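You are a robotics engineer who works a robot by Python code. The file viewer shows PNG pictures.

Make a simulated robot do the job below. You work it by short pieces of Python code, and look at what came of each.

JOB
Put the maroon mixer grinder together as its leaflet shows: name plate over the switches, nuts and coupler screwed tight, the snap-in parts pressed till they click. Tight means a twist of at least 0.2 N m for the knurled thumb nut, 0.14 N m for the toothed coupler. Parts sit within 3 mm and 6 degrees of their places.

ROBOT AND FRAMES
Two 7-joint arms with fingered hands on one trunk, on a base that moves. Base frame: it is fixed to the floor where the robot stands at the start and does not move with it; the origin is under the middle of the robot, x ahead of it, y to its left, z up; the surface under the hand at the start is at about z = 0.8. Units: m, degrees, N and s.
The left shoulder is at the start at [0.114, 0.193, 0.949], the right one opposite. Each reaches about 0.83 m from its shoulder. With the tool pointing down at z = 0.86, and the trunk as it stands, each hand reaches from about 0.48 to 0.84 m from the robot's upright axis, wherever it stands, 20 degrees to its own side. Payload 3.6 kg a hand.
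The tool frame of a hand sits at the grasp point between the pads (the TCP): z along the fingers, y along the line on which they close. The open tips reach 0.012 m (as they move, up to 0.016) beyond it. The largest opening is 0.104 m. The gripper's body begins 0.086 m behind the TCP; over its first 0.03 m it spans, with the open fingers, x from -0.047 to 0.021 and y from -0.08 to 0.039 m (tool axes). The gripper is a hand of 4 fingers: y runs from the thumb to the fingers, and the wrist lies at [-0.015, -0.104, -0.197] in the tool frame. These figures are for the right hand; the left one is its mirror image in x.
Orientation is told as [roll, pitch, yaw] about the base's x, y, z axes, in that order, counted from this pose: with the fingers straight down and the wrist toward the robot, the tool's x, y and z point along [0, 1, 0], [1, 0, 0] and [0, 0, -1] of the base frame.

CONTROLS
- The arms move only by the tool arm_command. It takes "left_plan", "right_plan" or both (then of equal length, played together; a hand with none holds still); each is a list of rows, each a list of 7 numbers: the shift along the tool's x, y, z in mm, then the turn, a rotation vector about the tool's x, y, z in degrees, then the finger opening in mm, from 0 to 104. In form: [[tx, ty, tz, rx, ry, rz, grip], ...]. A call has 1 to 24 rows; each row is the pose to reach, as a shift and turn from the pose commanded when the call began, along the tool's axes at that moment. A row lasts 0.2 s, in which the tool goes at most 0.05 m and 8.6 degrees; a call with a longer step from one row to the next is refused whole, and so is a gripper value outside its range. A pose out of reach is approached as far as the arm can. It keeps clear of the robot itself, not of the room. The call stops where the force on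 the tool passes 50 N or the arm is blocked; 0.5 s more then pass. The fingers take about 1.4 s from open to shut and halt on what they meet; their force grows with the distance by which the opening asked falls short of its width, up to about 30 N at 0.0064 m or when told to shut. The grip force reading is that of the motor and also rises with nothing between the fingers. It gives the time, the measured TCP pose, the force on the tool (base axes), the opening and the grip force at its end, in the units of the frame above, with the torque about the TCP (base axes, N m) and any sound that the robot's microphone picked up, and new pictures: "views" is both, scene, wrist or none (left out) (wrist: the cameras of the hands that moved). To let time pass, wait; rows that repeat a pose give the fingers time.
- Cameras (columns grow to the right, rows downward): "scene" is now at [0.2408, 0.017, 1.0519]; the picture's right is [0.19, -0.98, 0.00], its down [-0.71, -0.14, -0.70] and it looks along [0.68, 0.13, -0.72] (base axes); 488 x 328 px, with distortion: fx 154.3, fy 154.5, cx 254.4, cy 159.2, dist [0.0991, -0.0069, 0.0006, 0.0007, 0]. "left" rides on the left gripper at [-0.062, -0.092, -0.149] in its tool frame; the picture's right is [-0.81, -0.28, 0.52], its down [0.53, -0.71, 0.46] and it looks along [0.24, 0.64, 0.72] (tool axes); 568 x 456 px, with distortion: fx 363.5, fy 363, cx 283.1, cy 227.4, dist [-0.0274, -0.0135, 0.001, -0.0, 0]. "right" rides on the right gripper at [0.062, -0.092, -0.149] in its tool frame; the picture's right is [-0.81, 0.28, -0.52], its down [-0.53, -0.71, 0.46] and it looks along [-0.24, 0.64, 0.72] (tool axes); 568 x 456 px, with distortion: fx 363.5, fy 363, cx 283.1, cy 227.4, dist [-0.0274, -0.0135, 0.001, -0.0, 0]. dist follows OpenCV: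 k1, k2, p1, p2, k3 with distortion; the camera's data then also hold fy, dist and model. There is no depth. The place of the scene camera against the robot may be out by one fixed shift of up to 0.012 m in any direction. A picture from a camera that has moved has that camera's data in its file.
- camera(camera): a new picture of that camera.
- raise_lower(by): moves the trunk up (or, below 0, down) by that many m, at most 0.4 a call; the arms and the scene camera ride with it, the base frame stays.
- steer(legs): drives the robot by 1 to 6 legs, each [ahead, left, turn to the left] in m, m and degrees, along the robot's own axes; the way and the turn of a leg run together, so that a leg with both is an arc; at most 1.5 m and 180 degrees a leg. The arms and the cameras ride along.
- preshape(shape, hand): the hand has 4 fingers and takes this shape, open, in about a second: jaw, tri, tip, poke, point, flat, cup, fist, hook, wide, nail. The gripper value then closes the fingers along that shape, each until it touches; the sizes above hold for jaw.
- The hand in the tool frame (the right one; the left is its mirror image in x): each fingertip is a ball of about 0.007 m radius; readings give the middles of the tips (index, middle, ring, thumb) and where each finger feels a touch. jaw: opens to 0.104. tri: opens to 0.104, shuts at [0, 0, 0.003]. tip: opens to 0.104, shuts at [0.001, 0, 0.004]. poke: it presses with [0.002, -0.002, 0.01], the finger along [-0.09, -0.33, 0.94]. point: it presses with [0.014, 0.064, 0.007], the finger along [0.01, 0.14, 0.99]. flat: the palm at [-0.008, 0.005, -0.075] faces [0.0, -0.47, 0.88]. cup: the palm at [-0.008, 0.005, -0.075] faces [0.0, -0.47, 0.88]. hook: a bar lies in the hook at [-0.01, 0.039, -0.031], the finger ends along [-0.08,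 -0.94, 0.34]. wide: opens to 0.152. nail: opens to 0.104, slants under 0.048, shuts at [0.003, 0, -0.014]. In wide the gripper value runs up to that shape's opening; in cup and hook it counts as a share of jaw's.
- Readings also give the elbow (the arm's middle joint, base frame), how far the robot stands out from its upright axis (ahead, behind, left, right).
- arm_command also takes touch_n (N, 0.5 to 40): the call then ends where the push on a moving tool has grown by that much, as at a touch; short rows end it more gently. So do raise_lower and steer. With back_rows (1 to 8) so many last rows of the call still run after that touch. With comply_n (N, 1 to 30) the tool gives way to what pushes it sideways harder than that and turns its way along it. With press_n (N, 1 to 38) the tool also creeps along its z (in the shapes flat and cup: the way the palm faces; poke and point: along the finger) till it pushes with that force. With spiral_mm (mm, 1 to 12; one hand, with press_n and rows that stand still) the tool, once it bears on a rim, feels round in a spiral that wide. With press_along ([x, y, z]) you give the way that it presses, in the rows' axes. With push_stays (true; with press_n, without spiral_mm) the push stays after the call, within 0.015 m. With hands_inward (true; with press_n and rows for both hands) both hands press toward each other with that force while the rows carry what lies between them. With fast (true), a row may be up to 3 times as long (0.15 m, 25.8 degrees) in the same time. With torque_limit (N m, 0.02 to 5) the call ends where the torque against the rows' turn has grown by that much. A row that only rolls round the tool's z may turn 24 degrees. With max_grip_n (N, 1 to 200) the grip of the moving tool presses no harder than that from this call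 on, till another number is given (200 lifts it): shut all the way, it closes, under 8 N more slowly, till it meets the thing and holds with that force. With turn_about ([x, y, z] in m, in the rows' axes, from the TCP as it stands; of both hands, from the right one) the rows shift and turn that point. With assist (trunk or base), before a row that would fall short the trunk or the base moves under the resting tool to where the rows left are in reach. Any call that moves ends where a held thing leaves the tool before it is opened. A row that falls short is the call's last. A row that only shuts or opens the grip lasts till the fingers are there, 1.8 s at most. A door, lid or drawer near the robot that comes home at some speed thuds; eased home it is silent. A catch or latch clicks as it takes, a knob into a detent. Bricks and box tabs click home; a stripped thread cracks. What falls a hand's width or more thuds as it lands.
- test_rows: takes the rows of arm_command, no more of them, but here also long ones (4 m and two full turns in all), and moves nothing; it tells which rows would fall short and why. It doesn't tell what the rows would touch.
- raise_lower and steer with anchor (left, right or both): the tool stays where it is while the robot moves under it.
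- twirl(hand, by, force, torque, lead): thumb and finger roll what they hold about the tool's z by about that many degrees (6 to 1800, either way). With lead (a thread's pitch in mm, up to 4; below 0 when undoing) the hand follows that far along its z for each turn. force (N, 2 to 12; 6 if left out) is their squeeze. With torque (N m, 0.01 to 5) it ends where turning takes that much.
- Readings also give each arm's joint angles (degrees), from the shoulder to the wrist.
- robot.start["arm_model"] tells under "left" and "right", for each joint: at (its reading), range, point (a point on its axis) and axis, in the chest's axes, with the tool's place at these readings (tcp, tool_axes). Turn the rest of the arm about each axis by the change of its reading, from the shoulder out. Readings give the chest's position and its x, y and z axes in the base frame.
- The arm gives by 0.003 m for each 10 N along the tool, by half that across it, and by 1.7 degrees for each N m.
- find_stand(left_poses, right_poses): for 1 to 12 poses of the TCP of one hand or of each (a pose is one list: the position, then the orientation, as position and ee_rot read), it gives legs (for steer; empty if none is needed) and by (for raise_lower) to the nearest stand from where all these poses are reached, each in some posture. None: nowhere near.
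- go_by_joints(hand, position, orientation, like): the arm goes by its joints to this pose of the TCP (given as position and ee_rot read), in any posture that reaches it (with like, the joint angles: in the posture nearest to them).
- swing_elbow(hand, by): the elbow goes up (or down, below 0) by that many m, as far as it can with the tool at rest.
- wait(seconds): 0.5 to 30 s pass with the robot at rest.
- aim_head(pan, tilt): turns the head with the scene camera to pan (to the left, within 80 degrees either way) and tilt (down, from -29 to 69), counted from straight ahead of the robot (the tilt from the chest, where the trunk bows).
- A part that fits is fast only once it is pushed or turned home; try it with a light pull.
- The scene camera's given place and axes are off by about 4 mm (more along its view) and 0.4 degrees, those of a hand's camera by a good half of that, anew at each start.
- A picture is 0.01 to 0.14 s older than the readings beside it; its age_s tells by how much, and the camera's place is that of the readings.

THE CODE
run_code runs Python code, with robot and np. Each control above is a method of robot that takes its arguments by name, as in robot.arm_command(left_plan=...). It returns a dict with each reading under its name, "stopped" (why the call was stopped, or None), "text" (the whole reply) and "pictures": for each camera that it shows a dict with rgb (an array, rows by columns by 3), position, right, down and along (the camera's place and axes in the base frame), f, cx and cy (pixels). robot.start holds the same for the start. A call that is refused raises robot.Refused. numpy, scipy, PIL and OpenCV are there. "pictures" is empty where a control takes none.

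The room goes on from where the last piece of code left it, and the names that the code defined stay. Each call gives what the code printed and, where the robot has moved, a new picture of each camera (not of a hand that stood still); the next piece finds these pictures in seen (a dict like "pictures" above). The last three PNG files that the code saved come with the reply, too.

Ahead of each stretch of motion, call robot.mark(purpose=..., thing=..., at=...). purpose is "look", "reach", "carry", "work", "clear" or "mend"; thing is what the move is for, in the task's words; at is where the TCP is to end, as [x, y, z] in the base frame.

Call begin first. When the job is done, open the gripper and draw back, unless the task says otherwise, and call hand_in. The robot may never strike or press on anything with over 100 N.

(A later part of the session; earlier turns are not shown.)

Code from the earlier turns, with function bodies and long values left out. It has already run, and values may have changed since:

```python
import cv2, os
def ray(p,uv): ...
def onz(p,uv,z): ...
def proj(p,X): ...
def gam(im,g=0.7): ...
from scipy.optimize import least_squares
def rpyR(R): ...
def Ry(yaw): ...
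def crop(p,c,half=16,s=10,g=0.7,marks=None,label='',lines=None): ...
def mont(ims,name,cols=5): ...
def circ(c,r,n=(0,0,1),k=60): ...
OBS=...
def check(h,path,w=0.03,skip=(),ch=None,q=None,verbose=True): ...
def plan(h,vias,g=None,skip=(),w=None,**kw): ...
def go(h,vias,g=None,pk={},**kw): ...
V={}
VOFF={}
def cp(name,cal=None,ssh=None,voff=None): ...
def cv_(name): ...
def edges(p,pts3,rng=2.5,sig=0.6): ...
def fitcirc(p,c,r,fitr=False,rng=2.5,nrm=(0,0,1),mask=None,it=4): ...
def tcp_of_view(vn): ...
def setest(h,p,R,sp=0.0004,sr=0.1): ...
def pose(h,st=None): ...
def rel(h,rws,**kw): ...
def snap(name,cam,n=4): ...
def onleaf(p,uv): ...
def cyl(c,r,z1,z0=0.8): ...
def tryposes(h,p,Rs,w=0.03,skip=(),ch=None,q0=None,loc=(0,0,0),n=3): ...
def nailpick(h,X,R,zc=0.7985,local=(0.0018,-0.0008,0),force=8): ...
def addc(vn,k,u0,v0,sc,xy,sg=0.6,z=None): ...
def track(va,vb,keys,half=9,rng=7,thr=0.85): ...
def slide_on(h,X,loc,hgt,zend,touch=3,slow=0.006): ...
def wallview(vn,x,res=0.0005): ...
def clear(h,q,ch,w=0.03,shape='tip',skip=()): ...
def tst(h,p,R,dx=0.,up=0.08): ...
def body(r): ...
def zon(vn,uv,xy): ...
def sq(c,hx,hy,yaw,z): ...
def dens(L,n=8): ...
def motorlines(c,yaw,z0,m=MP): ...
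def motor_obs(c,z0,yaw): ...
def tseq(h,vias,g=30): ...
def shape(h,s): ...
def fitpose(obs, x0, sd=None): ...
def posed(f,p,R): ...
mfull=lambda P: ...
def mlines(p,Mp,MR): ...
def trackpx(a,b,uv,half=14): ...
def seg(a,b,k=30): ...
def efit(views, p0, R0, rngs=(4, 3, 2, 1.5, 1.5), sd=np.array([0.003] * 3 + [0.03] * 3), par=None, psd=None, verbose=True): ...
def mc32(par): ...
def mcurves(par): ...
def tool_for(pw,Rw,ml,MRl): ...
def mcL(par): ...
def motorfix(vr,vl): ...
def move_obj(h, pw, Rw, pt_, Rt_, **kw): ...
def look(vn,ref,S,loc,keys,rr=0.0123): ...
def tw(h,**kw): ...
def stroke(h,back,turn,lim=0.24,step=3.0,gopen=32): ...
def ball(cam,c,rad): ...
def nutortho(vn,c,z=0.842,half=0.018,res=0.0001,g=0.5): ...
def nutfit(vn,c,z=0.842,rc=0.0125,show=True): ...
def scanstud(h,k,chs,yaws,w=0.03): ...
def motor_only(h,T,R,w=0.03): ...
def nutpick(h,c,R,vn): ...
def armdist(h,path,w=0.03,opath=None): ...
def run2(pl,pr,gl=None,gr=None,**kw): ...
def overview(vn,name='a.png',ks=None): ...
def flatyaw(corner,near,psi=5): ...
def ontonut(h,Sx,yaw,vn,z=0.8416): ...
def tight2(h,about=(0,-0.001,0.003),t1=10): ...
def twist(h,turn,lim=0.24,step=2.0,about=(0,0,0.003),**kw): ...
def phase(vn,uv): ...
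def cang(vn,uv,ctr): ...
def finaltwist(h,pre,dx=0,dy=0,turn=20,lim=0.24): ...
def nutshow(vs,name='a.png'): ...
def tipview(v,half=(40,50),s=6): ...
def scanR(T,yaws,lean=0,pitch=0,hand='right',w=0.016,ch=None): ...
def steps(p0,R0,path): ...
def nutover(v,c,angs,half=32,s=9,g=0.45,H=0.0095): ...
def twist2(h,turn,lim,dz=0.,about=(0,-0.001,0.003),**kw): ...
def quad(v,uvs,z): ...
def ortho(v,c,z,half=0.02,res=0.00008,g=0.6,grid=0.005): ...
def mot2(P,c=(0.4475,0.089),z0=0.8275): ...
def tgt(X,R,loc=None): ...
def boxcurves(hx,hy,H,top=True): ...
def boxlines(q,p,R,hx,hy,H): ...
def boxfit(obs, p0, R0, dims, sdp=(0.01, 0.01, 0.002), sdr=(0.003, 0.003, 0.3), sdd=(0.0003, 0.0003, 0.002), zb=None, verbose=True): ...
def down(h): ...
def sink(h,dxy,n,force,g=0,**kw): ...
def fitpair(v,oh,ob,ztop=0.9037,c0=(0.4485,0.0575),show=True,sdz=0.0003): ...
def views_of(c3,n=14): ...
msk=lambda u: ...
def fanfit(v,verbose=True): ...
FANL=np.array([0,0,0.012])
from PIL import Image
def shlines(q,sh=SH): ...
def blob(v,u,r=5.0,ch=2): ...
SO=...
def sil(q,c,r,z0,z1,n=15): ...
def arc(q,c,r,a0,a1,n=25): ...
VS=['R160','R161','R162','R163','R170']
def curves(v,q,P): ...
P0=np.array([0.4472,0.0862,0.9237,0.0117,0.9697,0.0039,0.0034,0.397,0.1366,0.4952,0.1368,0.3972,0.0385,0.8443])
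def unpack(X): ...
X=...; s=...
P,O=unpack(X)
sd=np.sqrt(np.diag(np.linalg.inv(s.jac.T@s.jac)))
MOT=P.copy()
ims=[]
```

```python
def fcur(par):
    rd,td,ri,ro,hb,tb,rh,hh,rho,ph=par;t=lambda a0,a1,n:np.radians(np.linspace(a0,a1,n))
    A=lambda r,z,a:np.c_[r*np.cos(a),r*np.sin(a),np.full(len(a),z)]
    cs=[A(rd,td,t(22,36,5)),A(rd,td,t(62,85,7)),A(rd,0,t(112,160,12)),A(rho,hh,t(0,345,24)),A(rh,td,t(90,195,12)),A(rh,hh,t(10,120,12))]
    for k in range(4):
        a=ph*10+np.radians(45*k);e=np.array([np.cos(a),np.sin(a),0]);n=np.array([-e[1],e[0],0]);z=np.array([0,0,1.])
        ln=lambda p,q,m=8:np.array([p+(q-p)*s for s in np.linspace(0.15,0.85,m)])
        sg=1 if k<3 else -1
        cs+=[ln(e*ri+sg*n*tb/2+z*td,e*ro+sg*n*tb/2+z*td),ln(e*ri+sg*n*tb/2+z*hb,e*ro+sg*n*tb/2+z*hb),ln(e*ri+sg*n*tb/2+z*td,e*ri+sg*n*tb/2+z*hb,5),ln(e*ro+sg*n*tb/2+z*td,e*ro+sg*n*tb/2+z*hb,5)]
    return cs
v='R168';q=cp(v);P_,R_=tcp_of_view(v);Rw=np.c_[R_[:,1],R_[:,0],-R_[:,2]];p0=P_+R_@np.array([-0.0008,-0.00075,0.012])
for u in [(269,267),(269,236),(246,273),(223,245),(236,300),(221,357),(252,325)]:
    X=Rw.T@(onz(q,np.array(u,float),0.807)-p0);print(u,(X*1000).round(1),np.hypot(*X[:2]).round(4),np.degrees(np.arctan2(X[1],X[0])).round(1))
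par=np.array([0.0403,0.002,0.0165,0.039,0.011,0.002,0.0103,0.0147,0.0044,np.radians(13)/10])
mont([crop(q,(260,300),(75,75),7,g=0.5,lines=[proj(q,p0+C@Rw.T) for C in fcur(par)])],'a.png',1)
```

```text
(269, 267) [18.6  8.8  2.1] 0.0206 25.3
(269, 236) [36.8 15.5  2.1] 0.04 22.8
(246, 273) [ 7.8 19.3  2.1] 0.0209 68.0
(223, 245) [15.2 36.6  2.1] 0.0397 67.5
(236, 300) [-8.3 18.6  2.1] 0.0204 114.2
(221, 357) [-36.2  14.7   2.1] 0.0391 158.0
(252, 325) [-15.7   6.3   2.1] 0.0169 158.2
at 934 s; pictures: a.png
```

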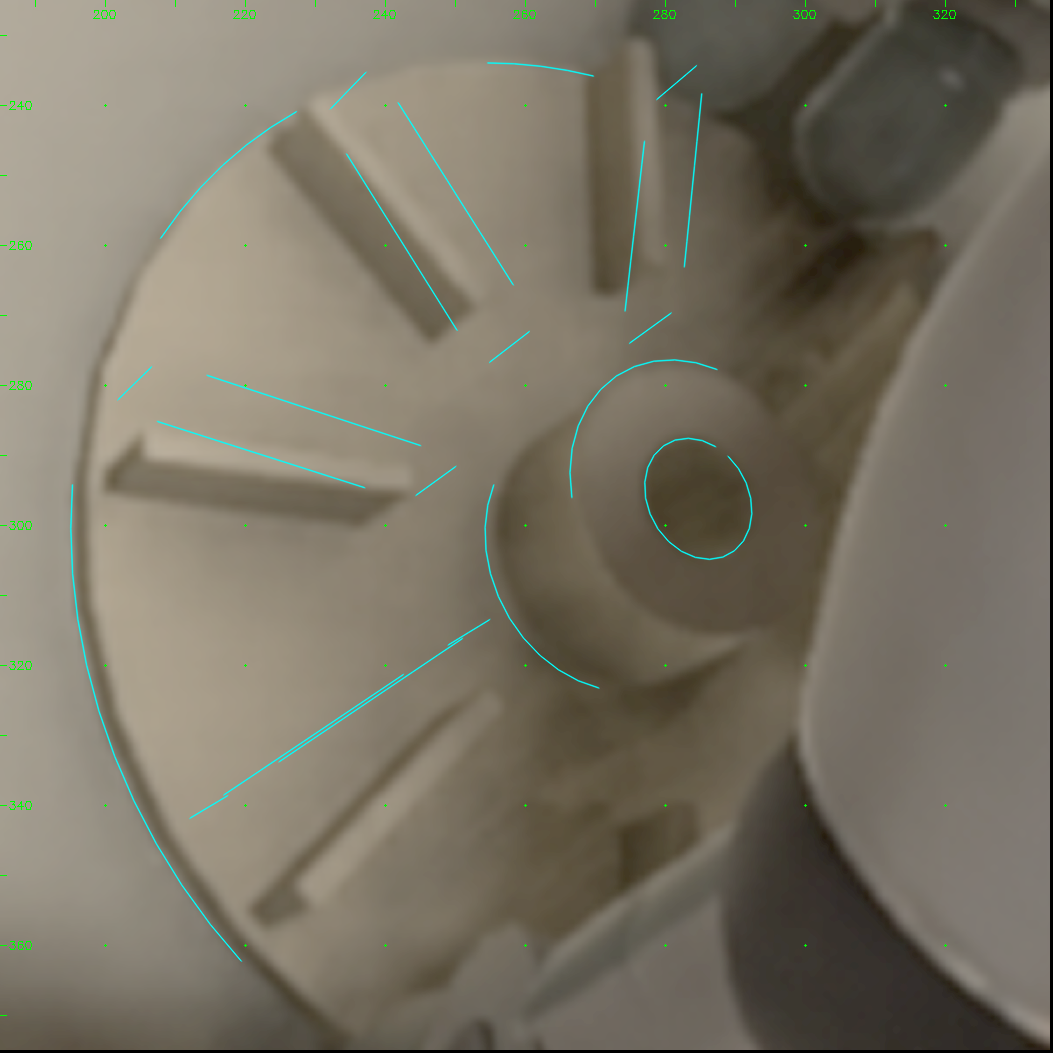

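```python
def fcur(par):
    rd,td,ri,ro,hb,tb,rh,hh,rho,ph=par;t=lambda a0,a1,n:np.radians(np.linspace(a0,a1,n))
    A=lambda r,z,a:np.c_[r*np.cos(a),r*np.sin(a),np.full(len(a),z)]
    cs=[A(rd,td,t(28,55,8)),A(rd,td,t(73,95,7)),A(rd,0,t(118,165,12)),A(rho,hh,t(0,345,24)),A(rh,td,t(90,195,12)),A(rh,hh,t(10,120,12))]
    for k in range(4):
        a=ph*10+np.radians(45*k);e=np.array([np.cos(a),np.sin(a),0]);n=np.array([-e[1],e[0],0]);z=np.array([0,0,1.])
        ln=lambda p,q,m=8:np.array([p+(q-p)*s for s in np.linspace(0.15,0.85,m)])
        sg=1 if k<3 else -1
        cs+=[ln(e*ri+sg*n*tb/2+z*td,e*ro+sg*n*tb/2+z*td),ln(e*ri+sg*n*tb/2+z*hb,e*ro+sg*n*tb/2+z*hb)]
        if k<3: cs+=[ln(e*ri+sg*n*tb/2+z*td,e*ri+sg*n*tb/2+z*hb,5)]
        if k>0: cs+=[ln(e*ro+sg*n*tb/2+z*td,e*ro+sg*n*tb/2+z*hb,5)]
    return cs
def fanjoint(vs,init,par,zfix,rngs=(3,2.5,2,1.5,1.2)):
    X=np.r_[par,np.zeros(6*len(vs))];par0=par.copy()
    for rng in rngs:
        E={}
        def po(X,i): d=X[10+6*i:16+6*i];return init[vs[i]][0]+d[:3],cv2.Rodrigues(d[3:].copy())[0]@init[vs[i]][1]
        for i,v in enumerate(vs):
            p,R=po(X,i);E[v]=[]
            for C in fcur(X[:10]):
                u,n,d,g=edges(cp(v),p+C@R.T,rng);E[v].append((u+n*d[:,None],n,np.clip(g/0.35,0,1)))
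        Q={v:cp(v) for v in vs}
        def f(X):
            cs=fcur(X[:10]);L=np.concatenate(cs);r=[(X[:10]-par0)/0.002]
            for i,v in enumerate(vs):
                p,R=po(X,i);u,n,w=[np.concatenate([e[j] for e in E[v]]) for j in range(3)]
                r.append(((proj(Q[v],p+L@R.T)-u)*n).sum(1)*w/0.4)
                r.append(X[10+6*i:16+6*i]/(np.array([.003,.003,.0004,.003,.003,.05]) if v in zfix else np.array([.003,.003,.003,.05,.05,.05])))
            return np.concatenate(r)
        s=least_squares(f,X,x_scale=0.001,loss='soft_l1',max_nfev=15);X=s.x
    return X[:10],{v:po(X,i) for i,v in enumerate(vs)}
par=np.array([0.0398,0.0022,0.0205,0.0397,0.0095,0.002,0.0097,0.0147,0.0042,np.radians(21.3)/10])
init={}
P_,R_=tcp_of_view('R168');Rw=np.c_[R_[:,1],R_[:,0],-R_[:,2]];p0=P_+R_@np.array([-0.0008,-0.00075,0.012])
init['R168']=(p0,Rw)
for v in ('R165','R166','R167'):
    c=onz(cp(v),np.array({'R165':(272.5,301.8),'R166':(274.5,300),'R167':(263,307.5)}[v]),0.8197);init[v]=(np.r_[c[:2],0.805],Rw)
for v in ('R169','R170'):
    P_,R_=tcp_of_view(v);init[v]=(P_+R_@np.array([-0.0008,-0.00075,0.0097]),np.c_[R_[:,1],R_[:,0],-R_[:,2]])
vs=['R165','R167','R168','R169','R170']
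FP,FPO=fanjoint(vs,init,par,vs[:3]);print((FP*1000).round(2))
ims=[]
for v in vs:
    p,R=FPO[v];P_,R_=tcp_of_view(v);print(v,p.round(4),'tool',(R_.T@(p-P_)*1000).round(2),'axis',np.degrees(R_.T@R[:,2]).round(1))
    q=cp(v);ims.append(crop(q,proj(q,p+R[:,2]*0.003)-(10,5),(75,75),4,g=0.5,label=v,lines=[proj(q,p+C@R.T) for C in fcur(FP)]))
mont(ims,'a.png',3)
```

```text
[40.29  0.94 20.38 39.35  8.26  1.81  9.97 12.79  4.4  39.55]
R165 [ 0.7635 -0.1471  0.8049] tool [-0.86  0.36 23.13] axis [ -0.1   0.2 -57.3]
R167 [ 0.7634 -0.1471  0.8049] tool [-0.95  0.53 33.39] axis [ -0.3   0.3 -57.3]
R168 [ 0.7635 -0.1471  0.8052] tool [-1.33  0.2  11.64] axis [ -0.1  -0.  -57.3]
R169 [ 0.7636 -0.1462  0.8426] tool [-0.21 -0.2   8.34] axis [ -2.    0.5 -57.3]
R170 [0.4495 0.0847 1.0295] tool [-0.94  1.39 10.78] axis [ -2.5   0.2 -57.2]
at 934 s; pictures: a.png
```

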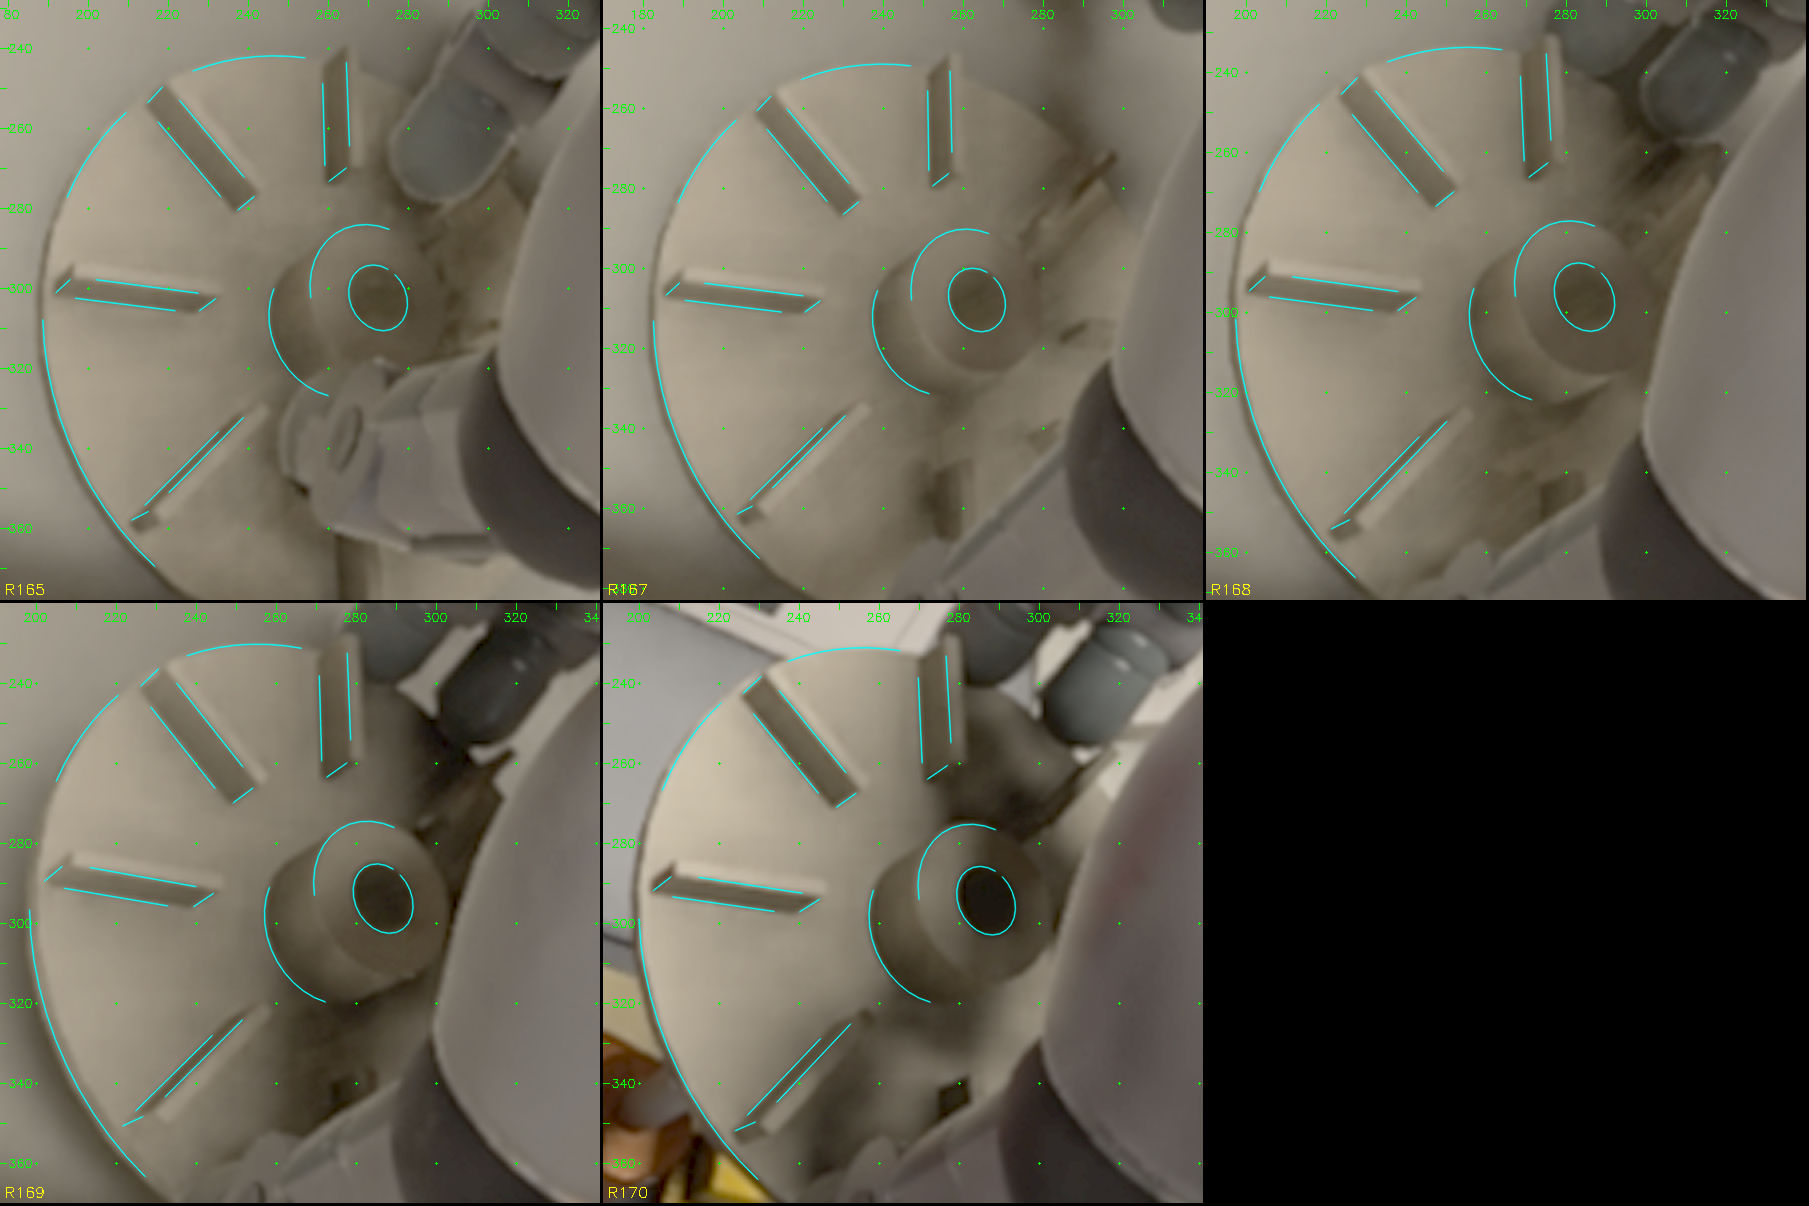

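```python
h='right'
def toolray(v,u):
    q=cp(v);P_,R_=tcp_of_view(v);return R_.T@(q['position']-P_),R_.T@ray(q,np.array(u,float))
def holepx(v):
    p,R=FPO[v];return proj(cp(v),p+R[:,2]*FP[7])
for v in ('R168','R169','R170'):
    o,d=toolray(v,holepx(v));print(v,holepx(v).round(2),[((o+d*(y-o[1])/d[1])*1000).round(2) for y in (-0.0012,-0.0006,0)])
SH=MOT[:2].copy();ZT=MOT[4]
Rf=Ry(-10);ax=np.array([-0.035,0.003,-1]);ax/=np.linalg.norm(ax)
w=np.cross(Rf@ax,[0,0,1]);Rf2=cv2.Rodrigues(w)[0]@Rf;print(Rf2@ax,rpyR(Rf2))
setest(h,*tcp_of_view('R170'),0.0003,0.08)
FL_=np.array([-0.0002,-0.0006,0.0097])
p1=tgt(np.r_[SH,ZT+0.003],Rf2,FL_);print(p1)
path=plan(h,[(p1,Rf2)],0,skip=('motor',),w=0.08)
pb=tgt(np.r_[SH,0.924],Rf2,FL_);print(pb);check(h,[(pb,Rf2)],0.075,skip=('motor',))
print({k:v for k,v in OBS.items()} if False else list(OBS.keys()))
```

```text
R168 [284.57 296.06] [array([-0.42, -1.2 , -3.36]), array([-0.83, -0.6 , -2.4 ]), array([-1.24,  0.  , -1.44])]
R169 [286.74 293.68] [array([ 0.1 , -1.2 , -6.19]), array([-0.3 , -0.6 , -5.25]), array([-0.71,  0.  , -4.31])]
R170 [286.73 294.22] [array([ 0.29, -1.2 , -6.13]), array([-0.12, -0.6 , -5.19]), array([-0.52,  0.  , -4.25])]
[-0. -0.  1.] [-2.0041 -0.1717 -9.997 ]
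[0.4476 0.0868 0.9829]
check right 3 rows; unreach [] clear [(0.066, 'brR', 'row2', 's12'), (0.068, 'brL', 'row2', 's4'), (0.122, 'housing', 'row2', 's4')] q [ 143.   -3. -103.  105. -104.   89.  -63.]
every row is in reach
[0.4476 0.0868 0.9337]
check right 1 rows; unreach [] clear [(0.03, 'brR', 'row0', 's12'), (0.034, 'brL', 'row0', 's4'), (0.08, 'nFR', 'row0', 's12')] q [ 138.   -5. -108.  105. -109.   86.  -59.]
['wall', 'lwall', 'leaflet', 'housing', 'jar', 'motor', 'side', 'cup', 'shelf', 'knob', 'coup', 'red', 'wa', 'sw', 'table', 'nFR', 'nFL', 'nNR', 'nNL', 'brL', 'brR']
at 934 s; pictures: scene
```

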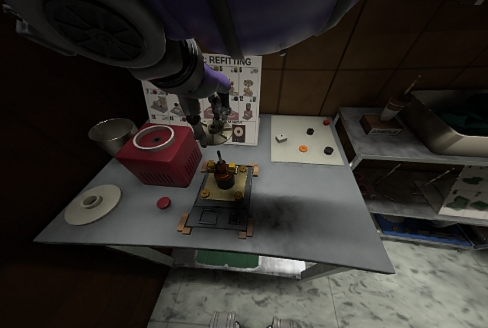

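```python
FL_=np.array([0.0004,-0.0006,0.009])
p1=tgt(np.r_[SH,ZT+0.003],Rf2,FL_)
robot.mark(purpose='carry',thing='fan',at=[float(x) for x in tgt(np.r_[SH,0.924],Rf2,FL_)])
r=go(h,[(p1,Rf2)],0,pk=dict(vmax=0.025))
q=snap('R171','right',6)
Image.fromarray(gam(q['rgb'],0.6)).resize((1136,912),Image.LANCZOS).save('a.png')
for k,i in(('NL',7),('FL',9),('NR',11)): print(k,proj(q,np.r_[MOT[i:i+2],MOT[13]]))
```

```text
t 934.9 right [0.4461, 0.088, 0.9808] [-1.8, -0.1, -9.8] F [0.0, -0.4, 1.2] T [0.0, -0.02, 0.06] w 0.0659 gf 8.9 q [139, -2, -100, 105, -107, 93, -64] el [ 0.38 -0.18  1.25]
  >> right_touch: [[0.0096, 0.0376, 0.0042], [-0.0084, 0.0369, 0.0042], -, [0.0007, -0.0369, 0.0032]]
   est [0.4473 0.0864 0.9821] [-1.97 -0.16 -9.96]
NL [ 91.703  403.1127]
FL [144.4281 271.4329]
NR [225.3714 434.915 ]
at 935 s; pictures: scene, right, a.png
```

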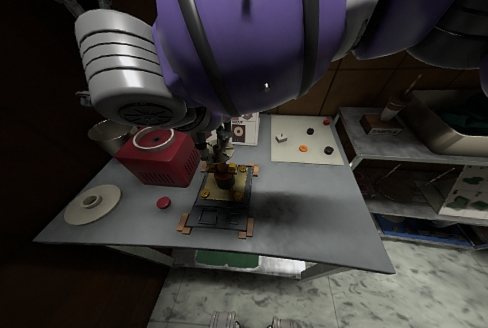

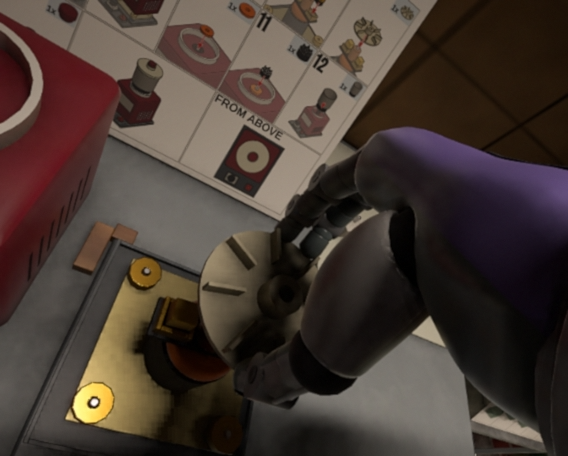

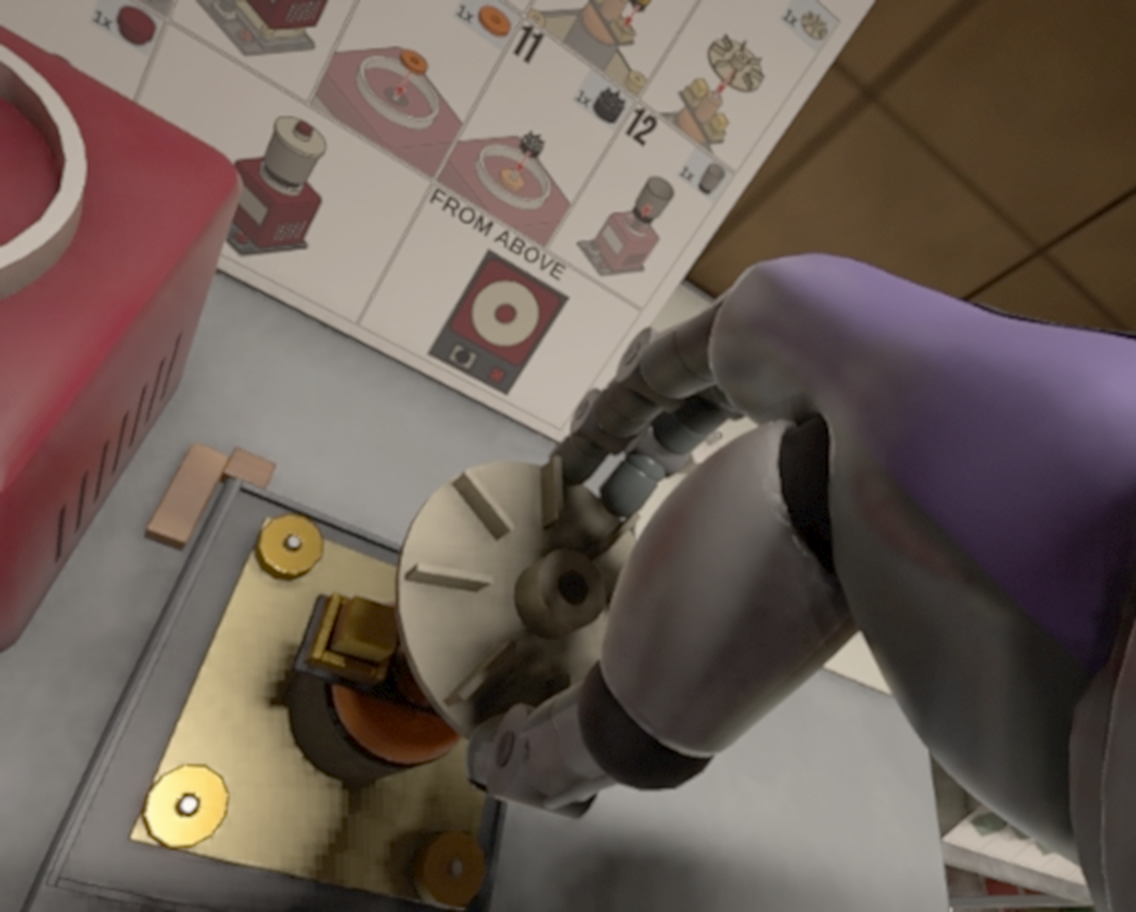

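```python
def studres(v,guess=None,ks=('NL','FL','NR'),showim=True):
    q=cp(v);U={};I={'NL':7,'FL':9,'NR':11};Xs={k:np.r_[MOT[I[k]:I[k]+2],MOT[13]] for k in ks}
    d0=np.zeros(2)
    for k in ks:
        u=proj(q,Xs[k]);rr=np.linalg.norm(proj(q,Xs[k]+[0,0.003,0])-u)*1.05
        u=blob(v,u+d0,rr*1.2);u=blob(v,u,rr);U[k]=u
        if k==ks[0]: d0=u-proj(q,Xs[k])
    def f(x):
        q=cp(v,voff=x);return np.r_[np.concatenate([(proj(q,Xs[k])-U[k])/(0.25 if k!='NR' else 0.4) for k in ks]),x/np.array([.0015]*3+[.002]*3)]
    s=least_squares(f,np.zeros(6),x_scale=0.001);VOFF[v]=s.x;print(v,'off',(s.x[:3]*1000).round(2),np.degrees(s.x[3:]).round(2),'res',s.fun[:-6].round(1))
    return U
U=studres('R171');P_,R_=tcp_of_view('R171');print(P_,rpyR(R_))
print('tip in tool',(R_.T@(np.r_[SH,ZT]-P_)*1000).round(2))
init['R171']=(P_+R_@FL_,np.c_[R_[:,1],R_[:,0],-R_[:,2]])
q=cv_('R171');c,rr,e=fitcirc(q,P_+R_@np.array([-0.0001,-0.0006,-0.0052]),0.0044,nrm=(0,0,1));print(proj(q,c),e,R_.T@(c-P_)*1000)
q0=cv_('R170');P0_,R0_=tcp_of_view('R170');c0,rr,e=fitcirc(q0,P0_+R0_@np.array([-0.0001,-0.0006,-0.0052]),0.0044,nrm=(0,0,1));print(proj(q0,c0),e)
ims=[crop(q,U[k],12,10,g=0.4,marks=U[k]) for k in U]+[crop(q,(283,298),24,5,g=0.4,lines=[proj(q,circ(c,0.0044))])]
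mont(ims,'a.png',4)
```

```text
R171 off [-0.8   0.67 -1.37] [ 0.07  0.02 -0.04] res [ 0.8  0.  -0.2 -0.5 -1.2  0.8]
[0.4463 0.0873 0.9805] [-1.8952 -0.1261 -9.9847]
tip in tool [-0.44  0.71 10.33]
[286.0384 292.9519] 0.19787296432057316 [ 0.1495 -0.4172 -5.2079]
[287.367  294.3547] 0.22186419735304902
at 935 s; pictures: a.png
```

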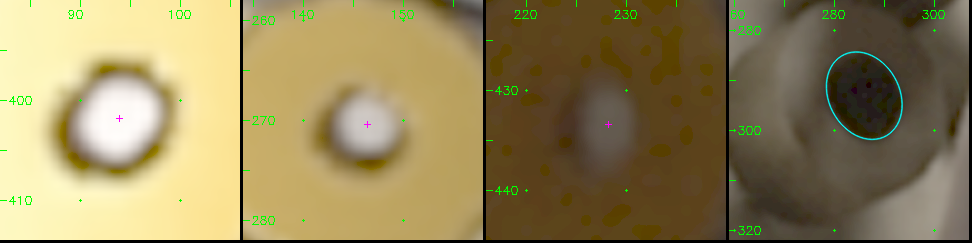

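```python
setest(h,*tcp_of_view('R171'),0.0003,0.08)
r=rel(h,[[-1.2,1.1,-0.3,0,0,0,0]]*2)
def fancheck(v):
    q=snap(v,'right',6);U=studres(v);P_,R_=tcp_of_view(v);q=cv_(v)
    c,rr,e=fitcirc(q,P_+R_@np.array([0.0001,-0.0005,-0.0052]),0.0044,nrm=(0,0,1));hc=R_.T@(c-P_)*1000
    print(P_,'tip',(R_.T@(np.r_[SH,ZT]-P_)*1000).round(2),'hole bottom',(hc+[0.6,0,14.2]).round(2),proj(q,c));setest(h,P_,R_,0.0003,0.08)
fancheck('R172')
```

```text
t 935.5 right [0.447, 0.0859, 0.9809] [-2.0, -0.1, -9.8] F [-0.3, 0.4, -0.6] T [-0.04, -0.04, 0.03] w 0.0663 gf 8.6 q [139, -2, -100, 105, -107, 93, -64] el [ 0.38 -0.18  1.25]
  >> right_touch: [[0.0095, 0.0378, 0.0047], [-0.0095, 0.037, 0.0048], -, [0.0004, -0.0378, 0.0029]]
   est [0.4472 0.0859 0.9809] [-1.91 -0.12 -9.96]
R172 off [-0.02 -0.25  0.3 ] [ 0.03 -0.05  0.01] res [ 0.4  0.9  0.4 -0.9 -1.3 -0.4]
[0.4474 0.0857 0.9814] tip [ 0.93 -0.65 11.12] hole bottom [ 0.71 -0.76  9.  ] [285.9073 293.5749]
at 936 s; pictures: scene
```

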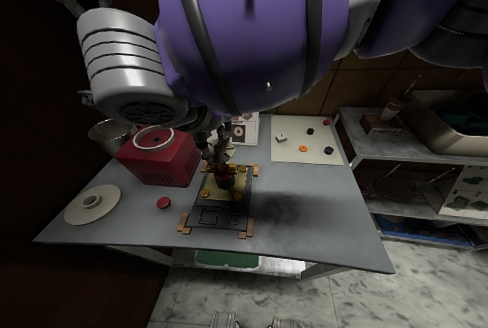

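```python
d=np.array(down(h))
r=rel(h,[np.r_[d*z,0,0,0,0] for z in (1.5,3,4.5,6,8,11,14,18,22)],touch_n=2.5)
print(r['stopped']);fancheck('R173')
q=cv_('R173');mont([crop(q,(265,298),(75,75),5,g=0.5)],'a.png',1)
```

```text
t 937.7 right [0.4471, 0.0855, 0.9604] [-2.0, -0.1, -9.8] F [-0.6, 0.6, 0.3] T [0.0, -0.02, 0.02] w 0.0644 gf 8.7 q [134, -2, -100, 106, -112, 95, -64] el [ 0.39 -0.19  1.22]
  >> right_touch: [[0.0082, 0.0375, 0.004], [-0.0084, 0.0378, 0.0088], -, [-0.0001, -0.0378, 0.0033]]
   est [0.4474 0.0857 0.9595] [-1.9  -0.16 -9.92]
None
R173 off [-0.76  0.36  2.37] [ 0.01  0.05 -0.19] res [ 1.6 -2.1 -1.8 -0.6 -0.   4.8]
[0.4462 0.0858 0.9618] tip [ 0.37  0.59 -8.48] hole bottom [0.23 1.21 9.02] [287.7719 290.7378]
at 938 s; pictures: scene, right, a.png
```

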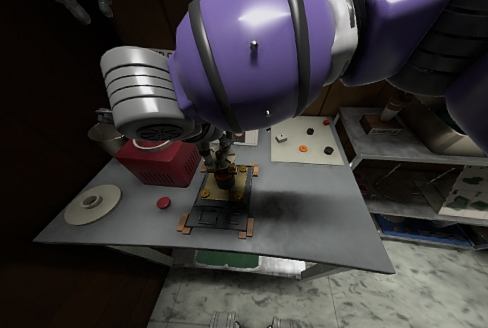

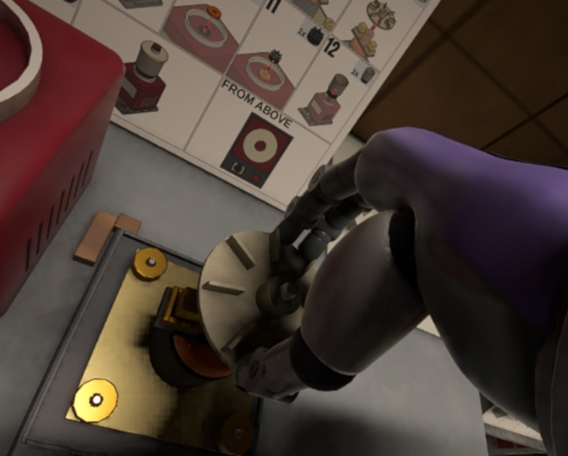

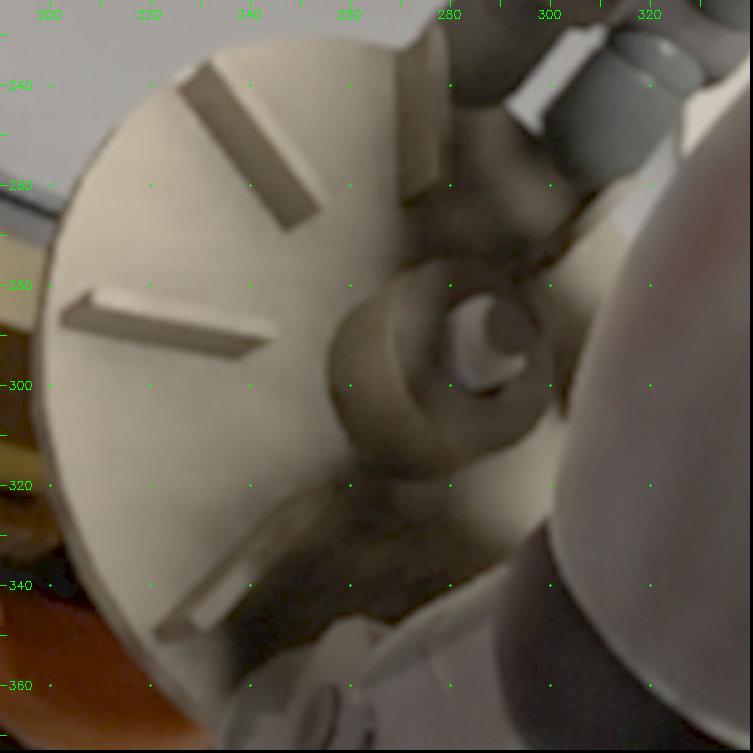

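```python
setest(h,np.array([0.4468,0.0857,0.9606]),pose(h)[1],0.0005,0.1)
d=np.array(down(h))
r=rel(h,[np.r_[d*z,0,0,0,0] for z in (4,8,12,16,20,23,25,27,29,31,33)],touch_n=4)
print(r['stopped'],r['text'][:300]);q=snap('R174','right',4)
mont([crop(q,(245,298),(110,90),4,g=0.5)],'a.png',1)
```

```text
STOP: stopped in row 9 (right hand): the force on the tool changed by as much as was asked; the commanded pose now lies on the row's line, as far along as the tool got
t 940.0 right [0.4476, 0.0848, 0.936] [-2.0, -0.1, -9.9] F [-0.3, 1.5, 0.6] T [0.01, -0.06, -0.01] w 0.0644 gf 8.7 q [129, -2, -100, 105, -116, 96, -63] el [ 0.39 -0.19  1.19]
  >> right_touch: [[0.0074, 0.0363, 0.0034], [-0.0092, 0.038, 0.0094], -, [-0.0003, -0.0372, 0.0032]]
   est [0.447  0.0855 0.936 ] [ -1.93  -0.11 -10.05]
stopped in row 9 (right hand): the force on the tool changed by as much as was asked; the commanded pose now lies on the row's line, as far along as the tool got time_s: 940.0
left_position: [0.5183, 0.2517, 1.1896]
left_ee_rot: [-0.3, -0.1, -0.3]
left_wrist_force: [0.1, 0.5, 0.4]
left_ft_torque: [0.02, 0.02, 0.05]
left_width: 0.0374
left_grip_force: 0.1
left_shape: tip
left_fingertips: [[0.0002, 0.0245, 0.0039], [0.0082, -0.0047, -0.0466], [0.0249, -0.0067,
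at 940 s; pictures: scene, right, a.png
```

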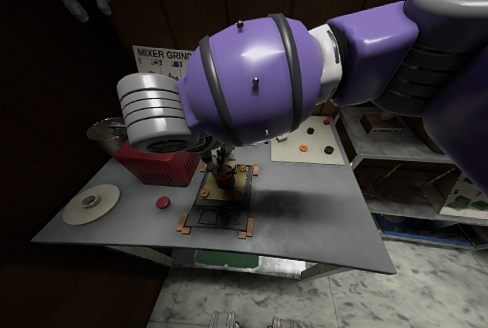

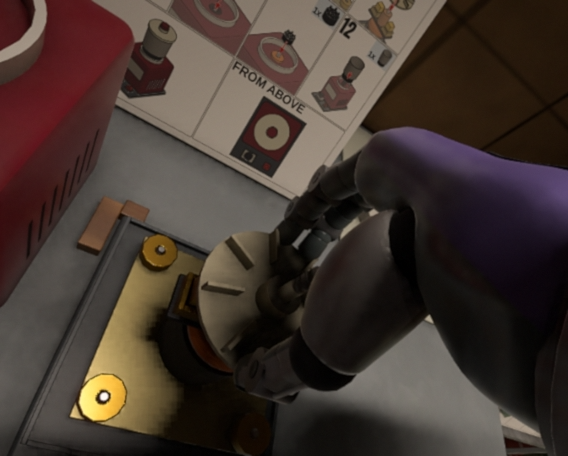

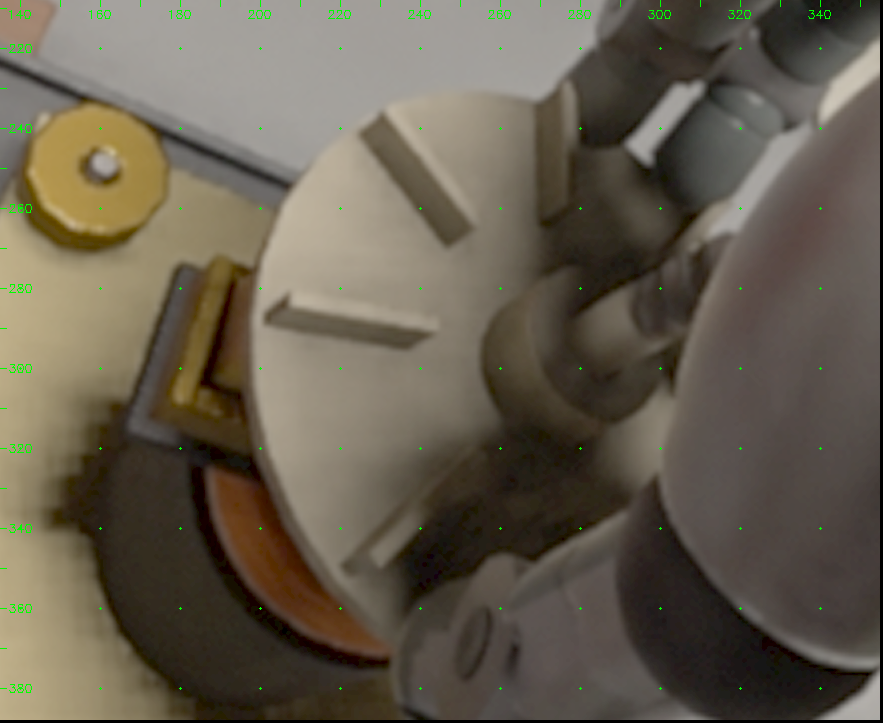

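```python
robot.mark(purpose='work',thing='fan',at=[0.447,0.0858,0.932])
r=sink(h,(0,0.3),10,11,max_grip_n=18)
print([l for l in r['text'].split('\n') if 'heard' in l or 'sound' in l]);q=snap('R175','right',4)
mont([crop(q,(245,298),(110,90),4,g=0.5)],'a.png',1)
```

```text
t 942.2 right [0.4475, 0.0861, 0.9351] [-2.0, -0.5, -10.0] F [-1.4, -0.5, 11.3] T [-0.07, -0.09, 0.01] w 0.0611 gf 17.9 q [129, -2, -100, 105, -116, 96, -63] el [ 0.39 -0.18  1.19]
  >> right_touch: [[0.0079, 0.0372, 0.0033], [-0.0095, 0.0386, 0.0104], -, [0.0005, -0.0365, 0.0031]]
   est [0.4475 0.0861 0.9351] [ -2.   -0.5 -10. ]
[0.0084, 0.0384, 0.0043] [-0.001, -0.0373, 0.0026]
[]
at 942 s; pictures: scene, right, a.png
```

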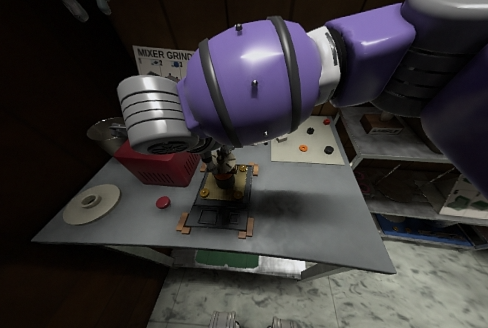

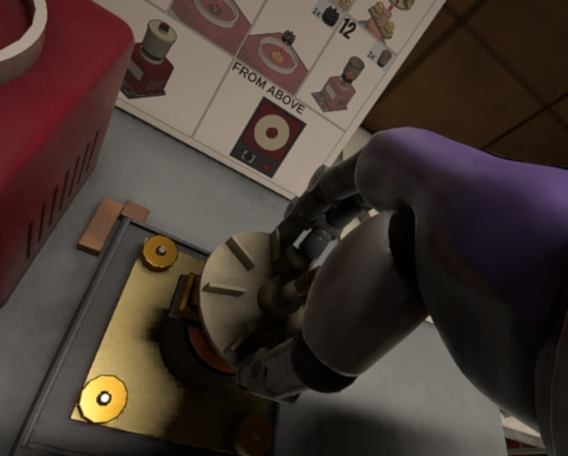

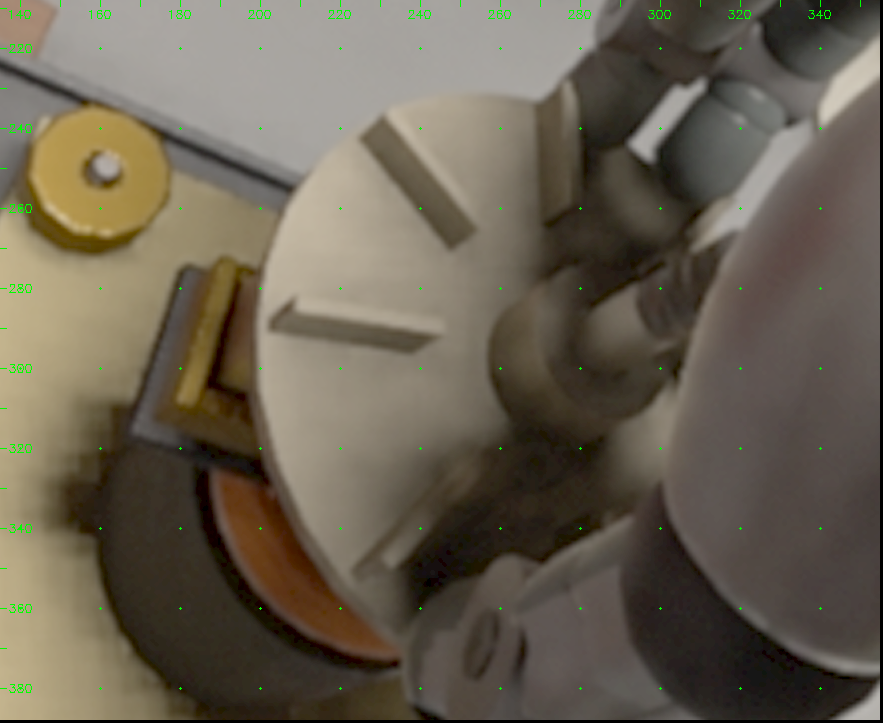

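```python
U=studres('R175',ks=('NL','FL'));P_,R_=tcp_of_view('R175');print(P_);q=cv_('R175')
def fcur2(par): 
    c=fcur(par);return c[:3]+c[4:]
par2=FP.copy();par2[[1,4,7]]+=0.0013
Rw=FPO['R170'][1]
for v in ('R174','R175'):
    if v=='R174': studres(v,ks=('NL','FL'))
    q=cv_(v);pf,Rf_=efit([(q,fcur(FP)[:3]+fcur(FP)[4:])],np.r_[SH,0.927],cv2.Rodrigues(np.array([0,0,0.03]))[0]@np.c_[Rf[:,1],Rf[:,0],-Rf[:,2]],rngs=(5,4,3,2,1.5),sd=np.array([.0003,.0003,.005,.03,.03,.1]))
    print(v,pf,np.degrees(Rf_[:,2]).round(1))
L=[proj(q,pf+C@Rf_.T) for C in fcur(FP)]+[proj(q,circ(np.r_[SH,z],0.0039)) for z in (0.938,0.95,0.9702)]
q2=cp('R162',voff=O['R162'])
mont([crop(q,(265,298),(75,75),6,g=0.5,lines=L),crop(q2,(265,240),(75,75),6,g=0.5,lines=[proj(q2,circ(np.r_[SH,z],0.0039)) for z in (0.938,0.95,0.9702)])],'a.png',2)
Image.fromarray(gam(V['R171']['rgb'][0:110,290:440],0.7)).resize((1200,880),Image.LANCZOS).save('b.png')
```

```text
R175 off [-0.67  0.44  0.03] [0.01 0.02 0.03] res [ 0.1  0.1 -0.2 -0.1]
[0.4474 0.0866 0.9351]
R174 off [0.01 0.26 0.39] [0.01 0.   0.06] res [ 0.3  0.2 -0.4 -0.3]
efit [448.71  85.14 924.26] res [-0.1, 0.39, -0.04, 0.01, 0.0, 0.0, 0.24, 0.09, 0.09, -0.02, -0.01, 0.1, 0.0, -0.11, -0.21, 0.0, 0.08, -0.57, -0.23] par []
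R174 [0.4487 0.0851 0.9243] [ 0.4 -1.6 57.3]
efit [448.73  85.22 924.2 ] res [-0.25, 0.33, 0.0, -0.0, 0.24, 0.0, -0.01, 0.28, 0.18, 0.07, 0.07, 0.08, 0.0, -0.18, -0.12, 0.0, 0.02, -0.3, -0.33] par []
R175 [0.4487 0.0852 0.9242] [ 0.9 -0.5 57.3]
at 942 s; pictures: a.png, b.png
```

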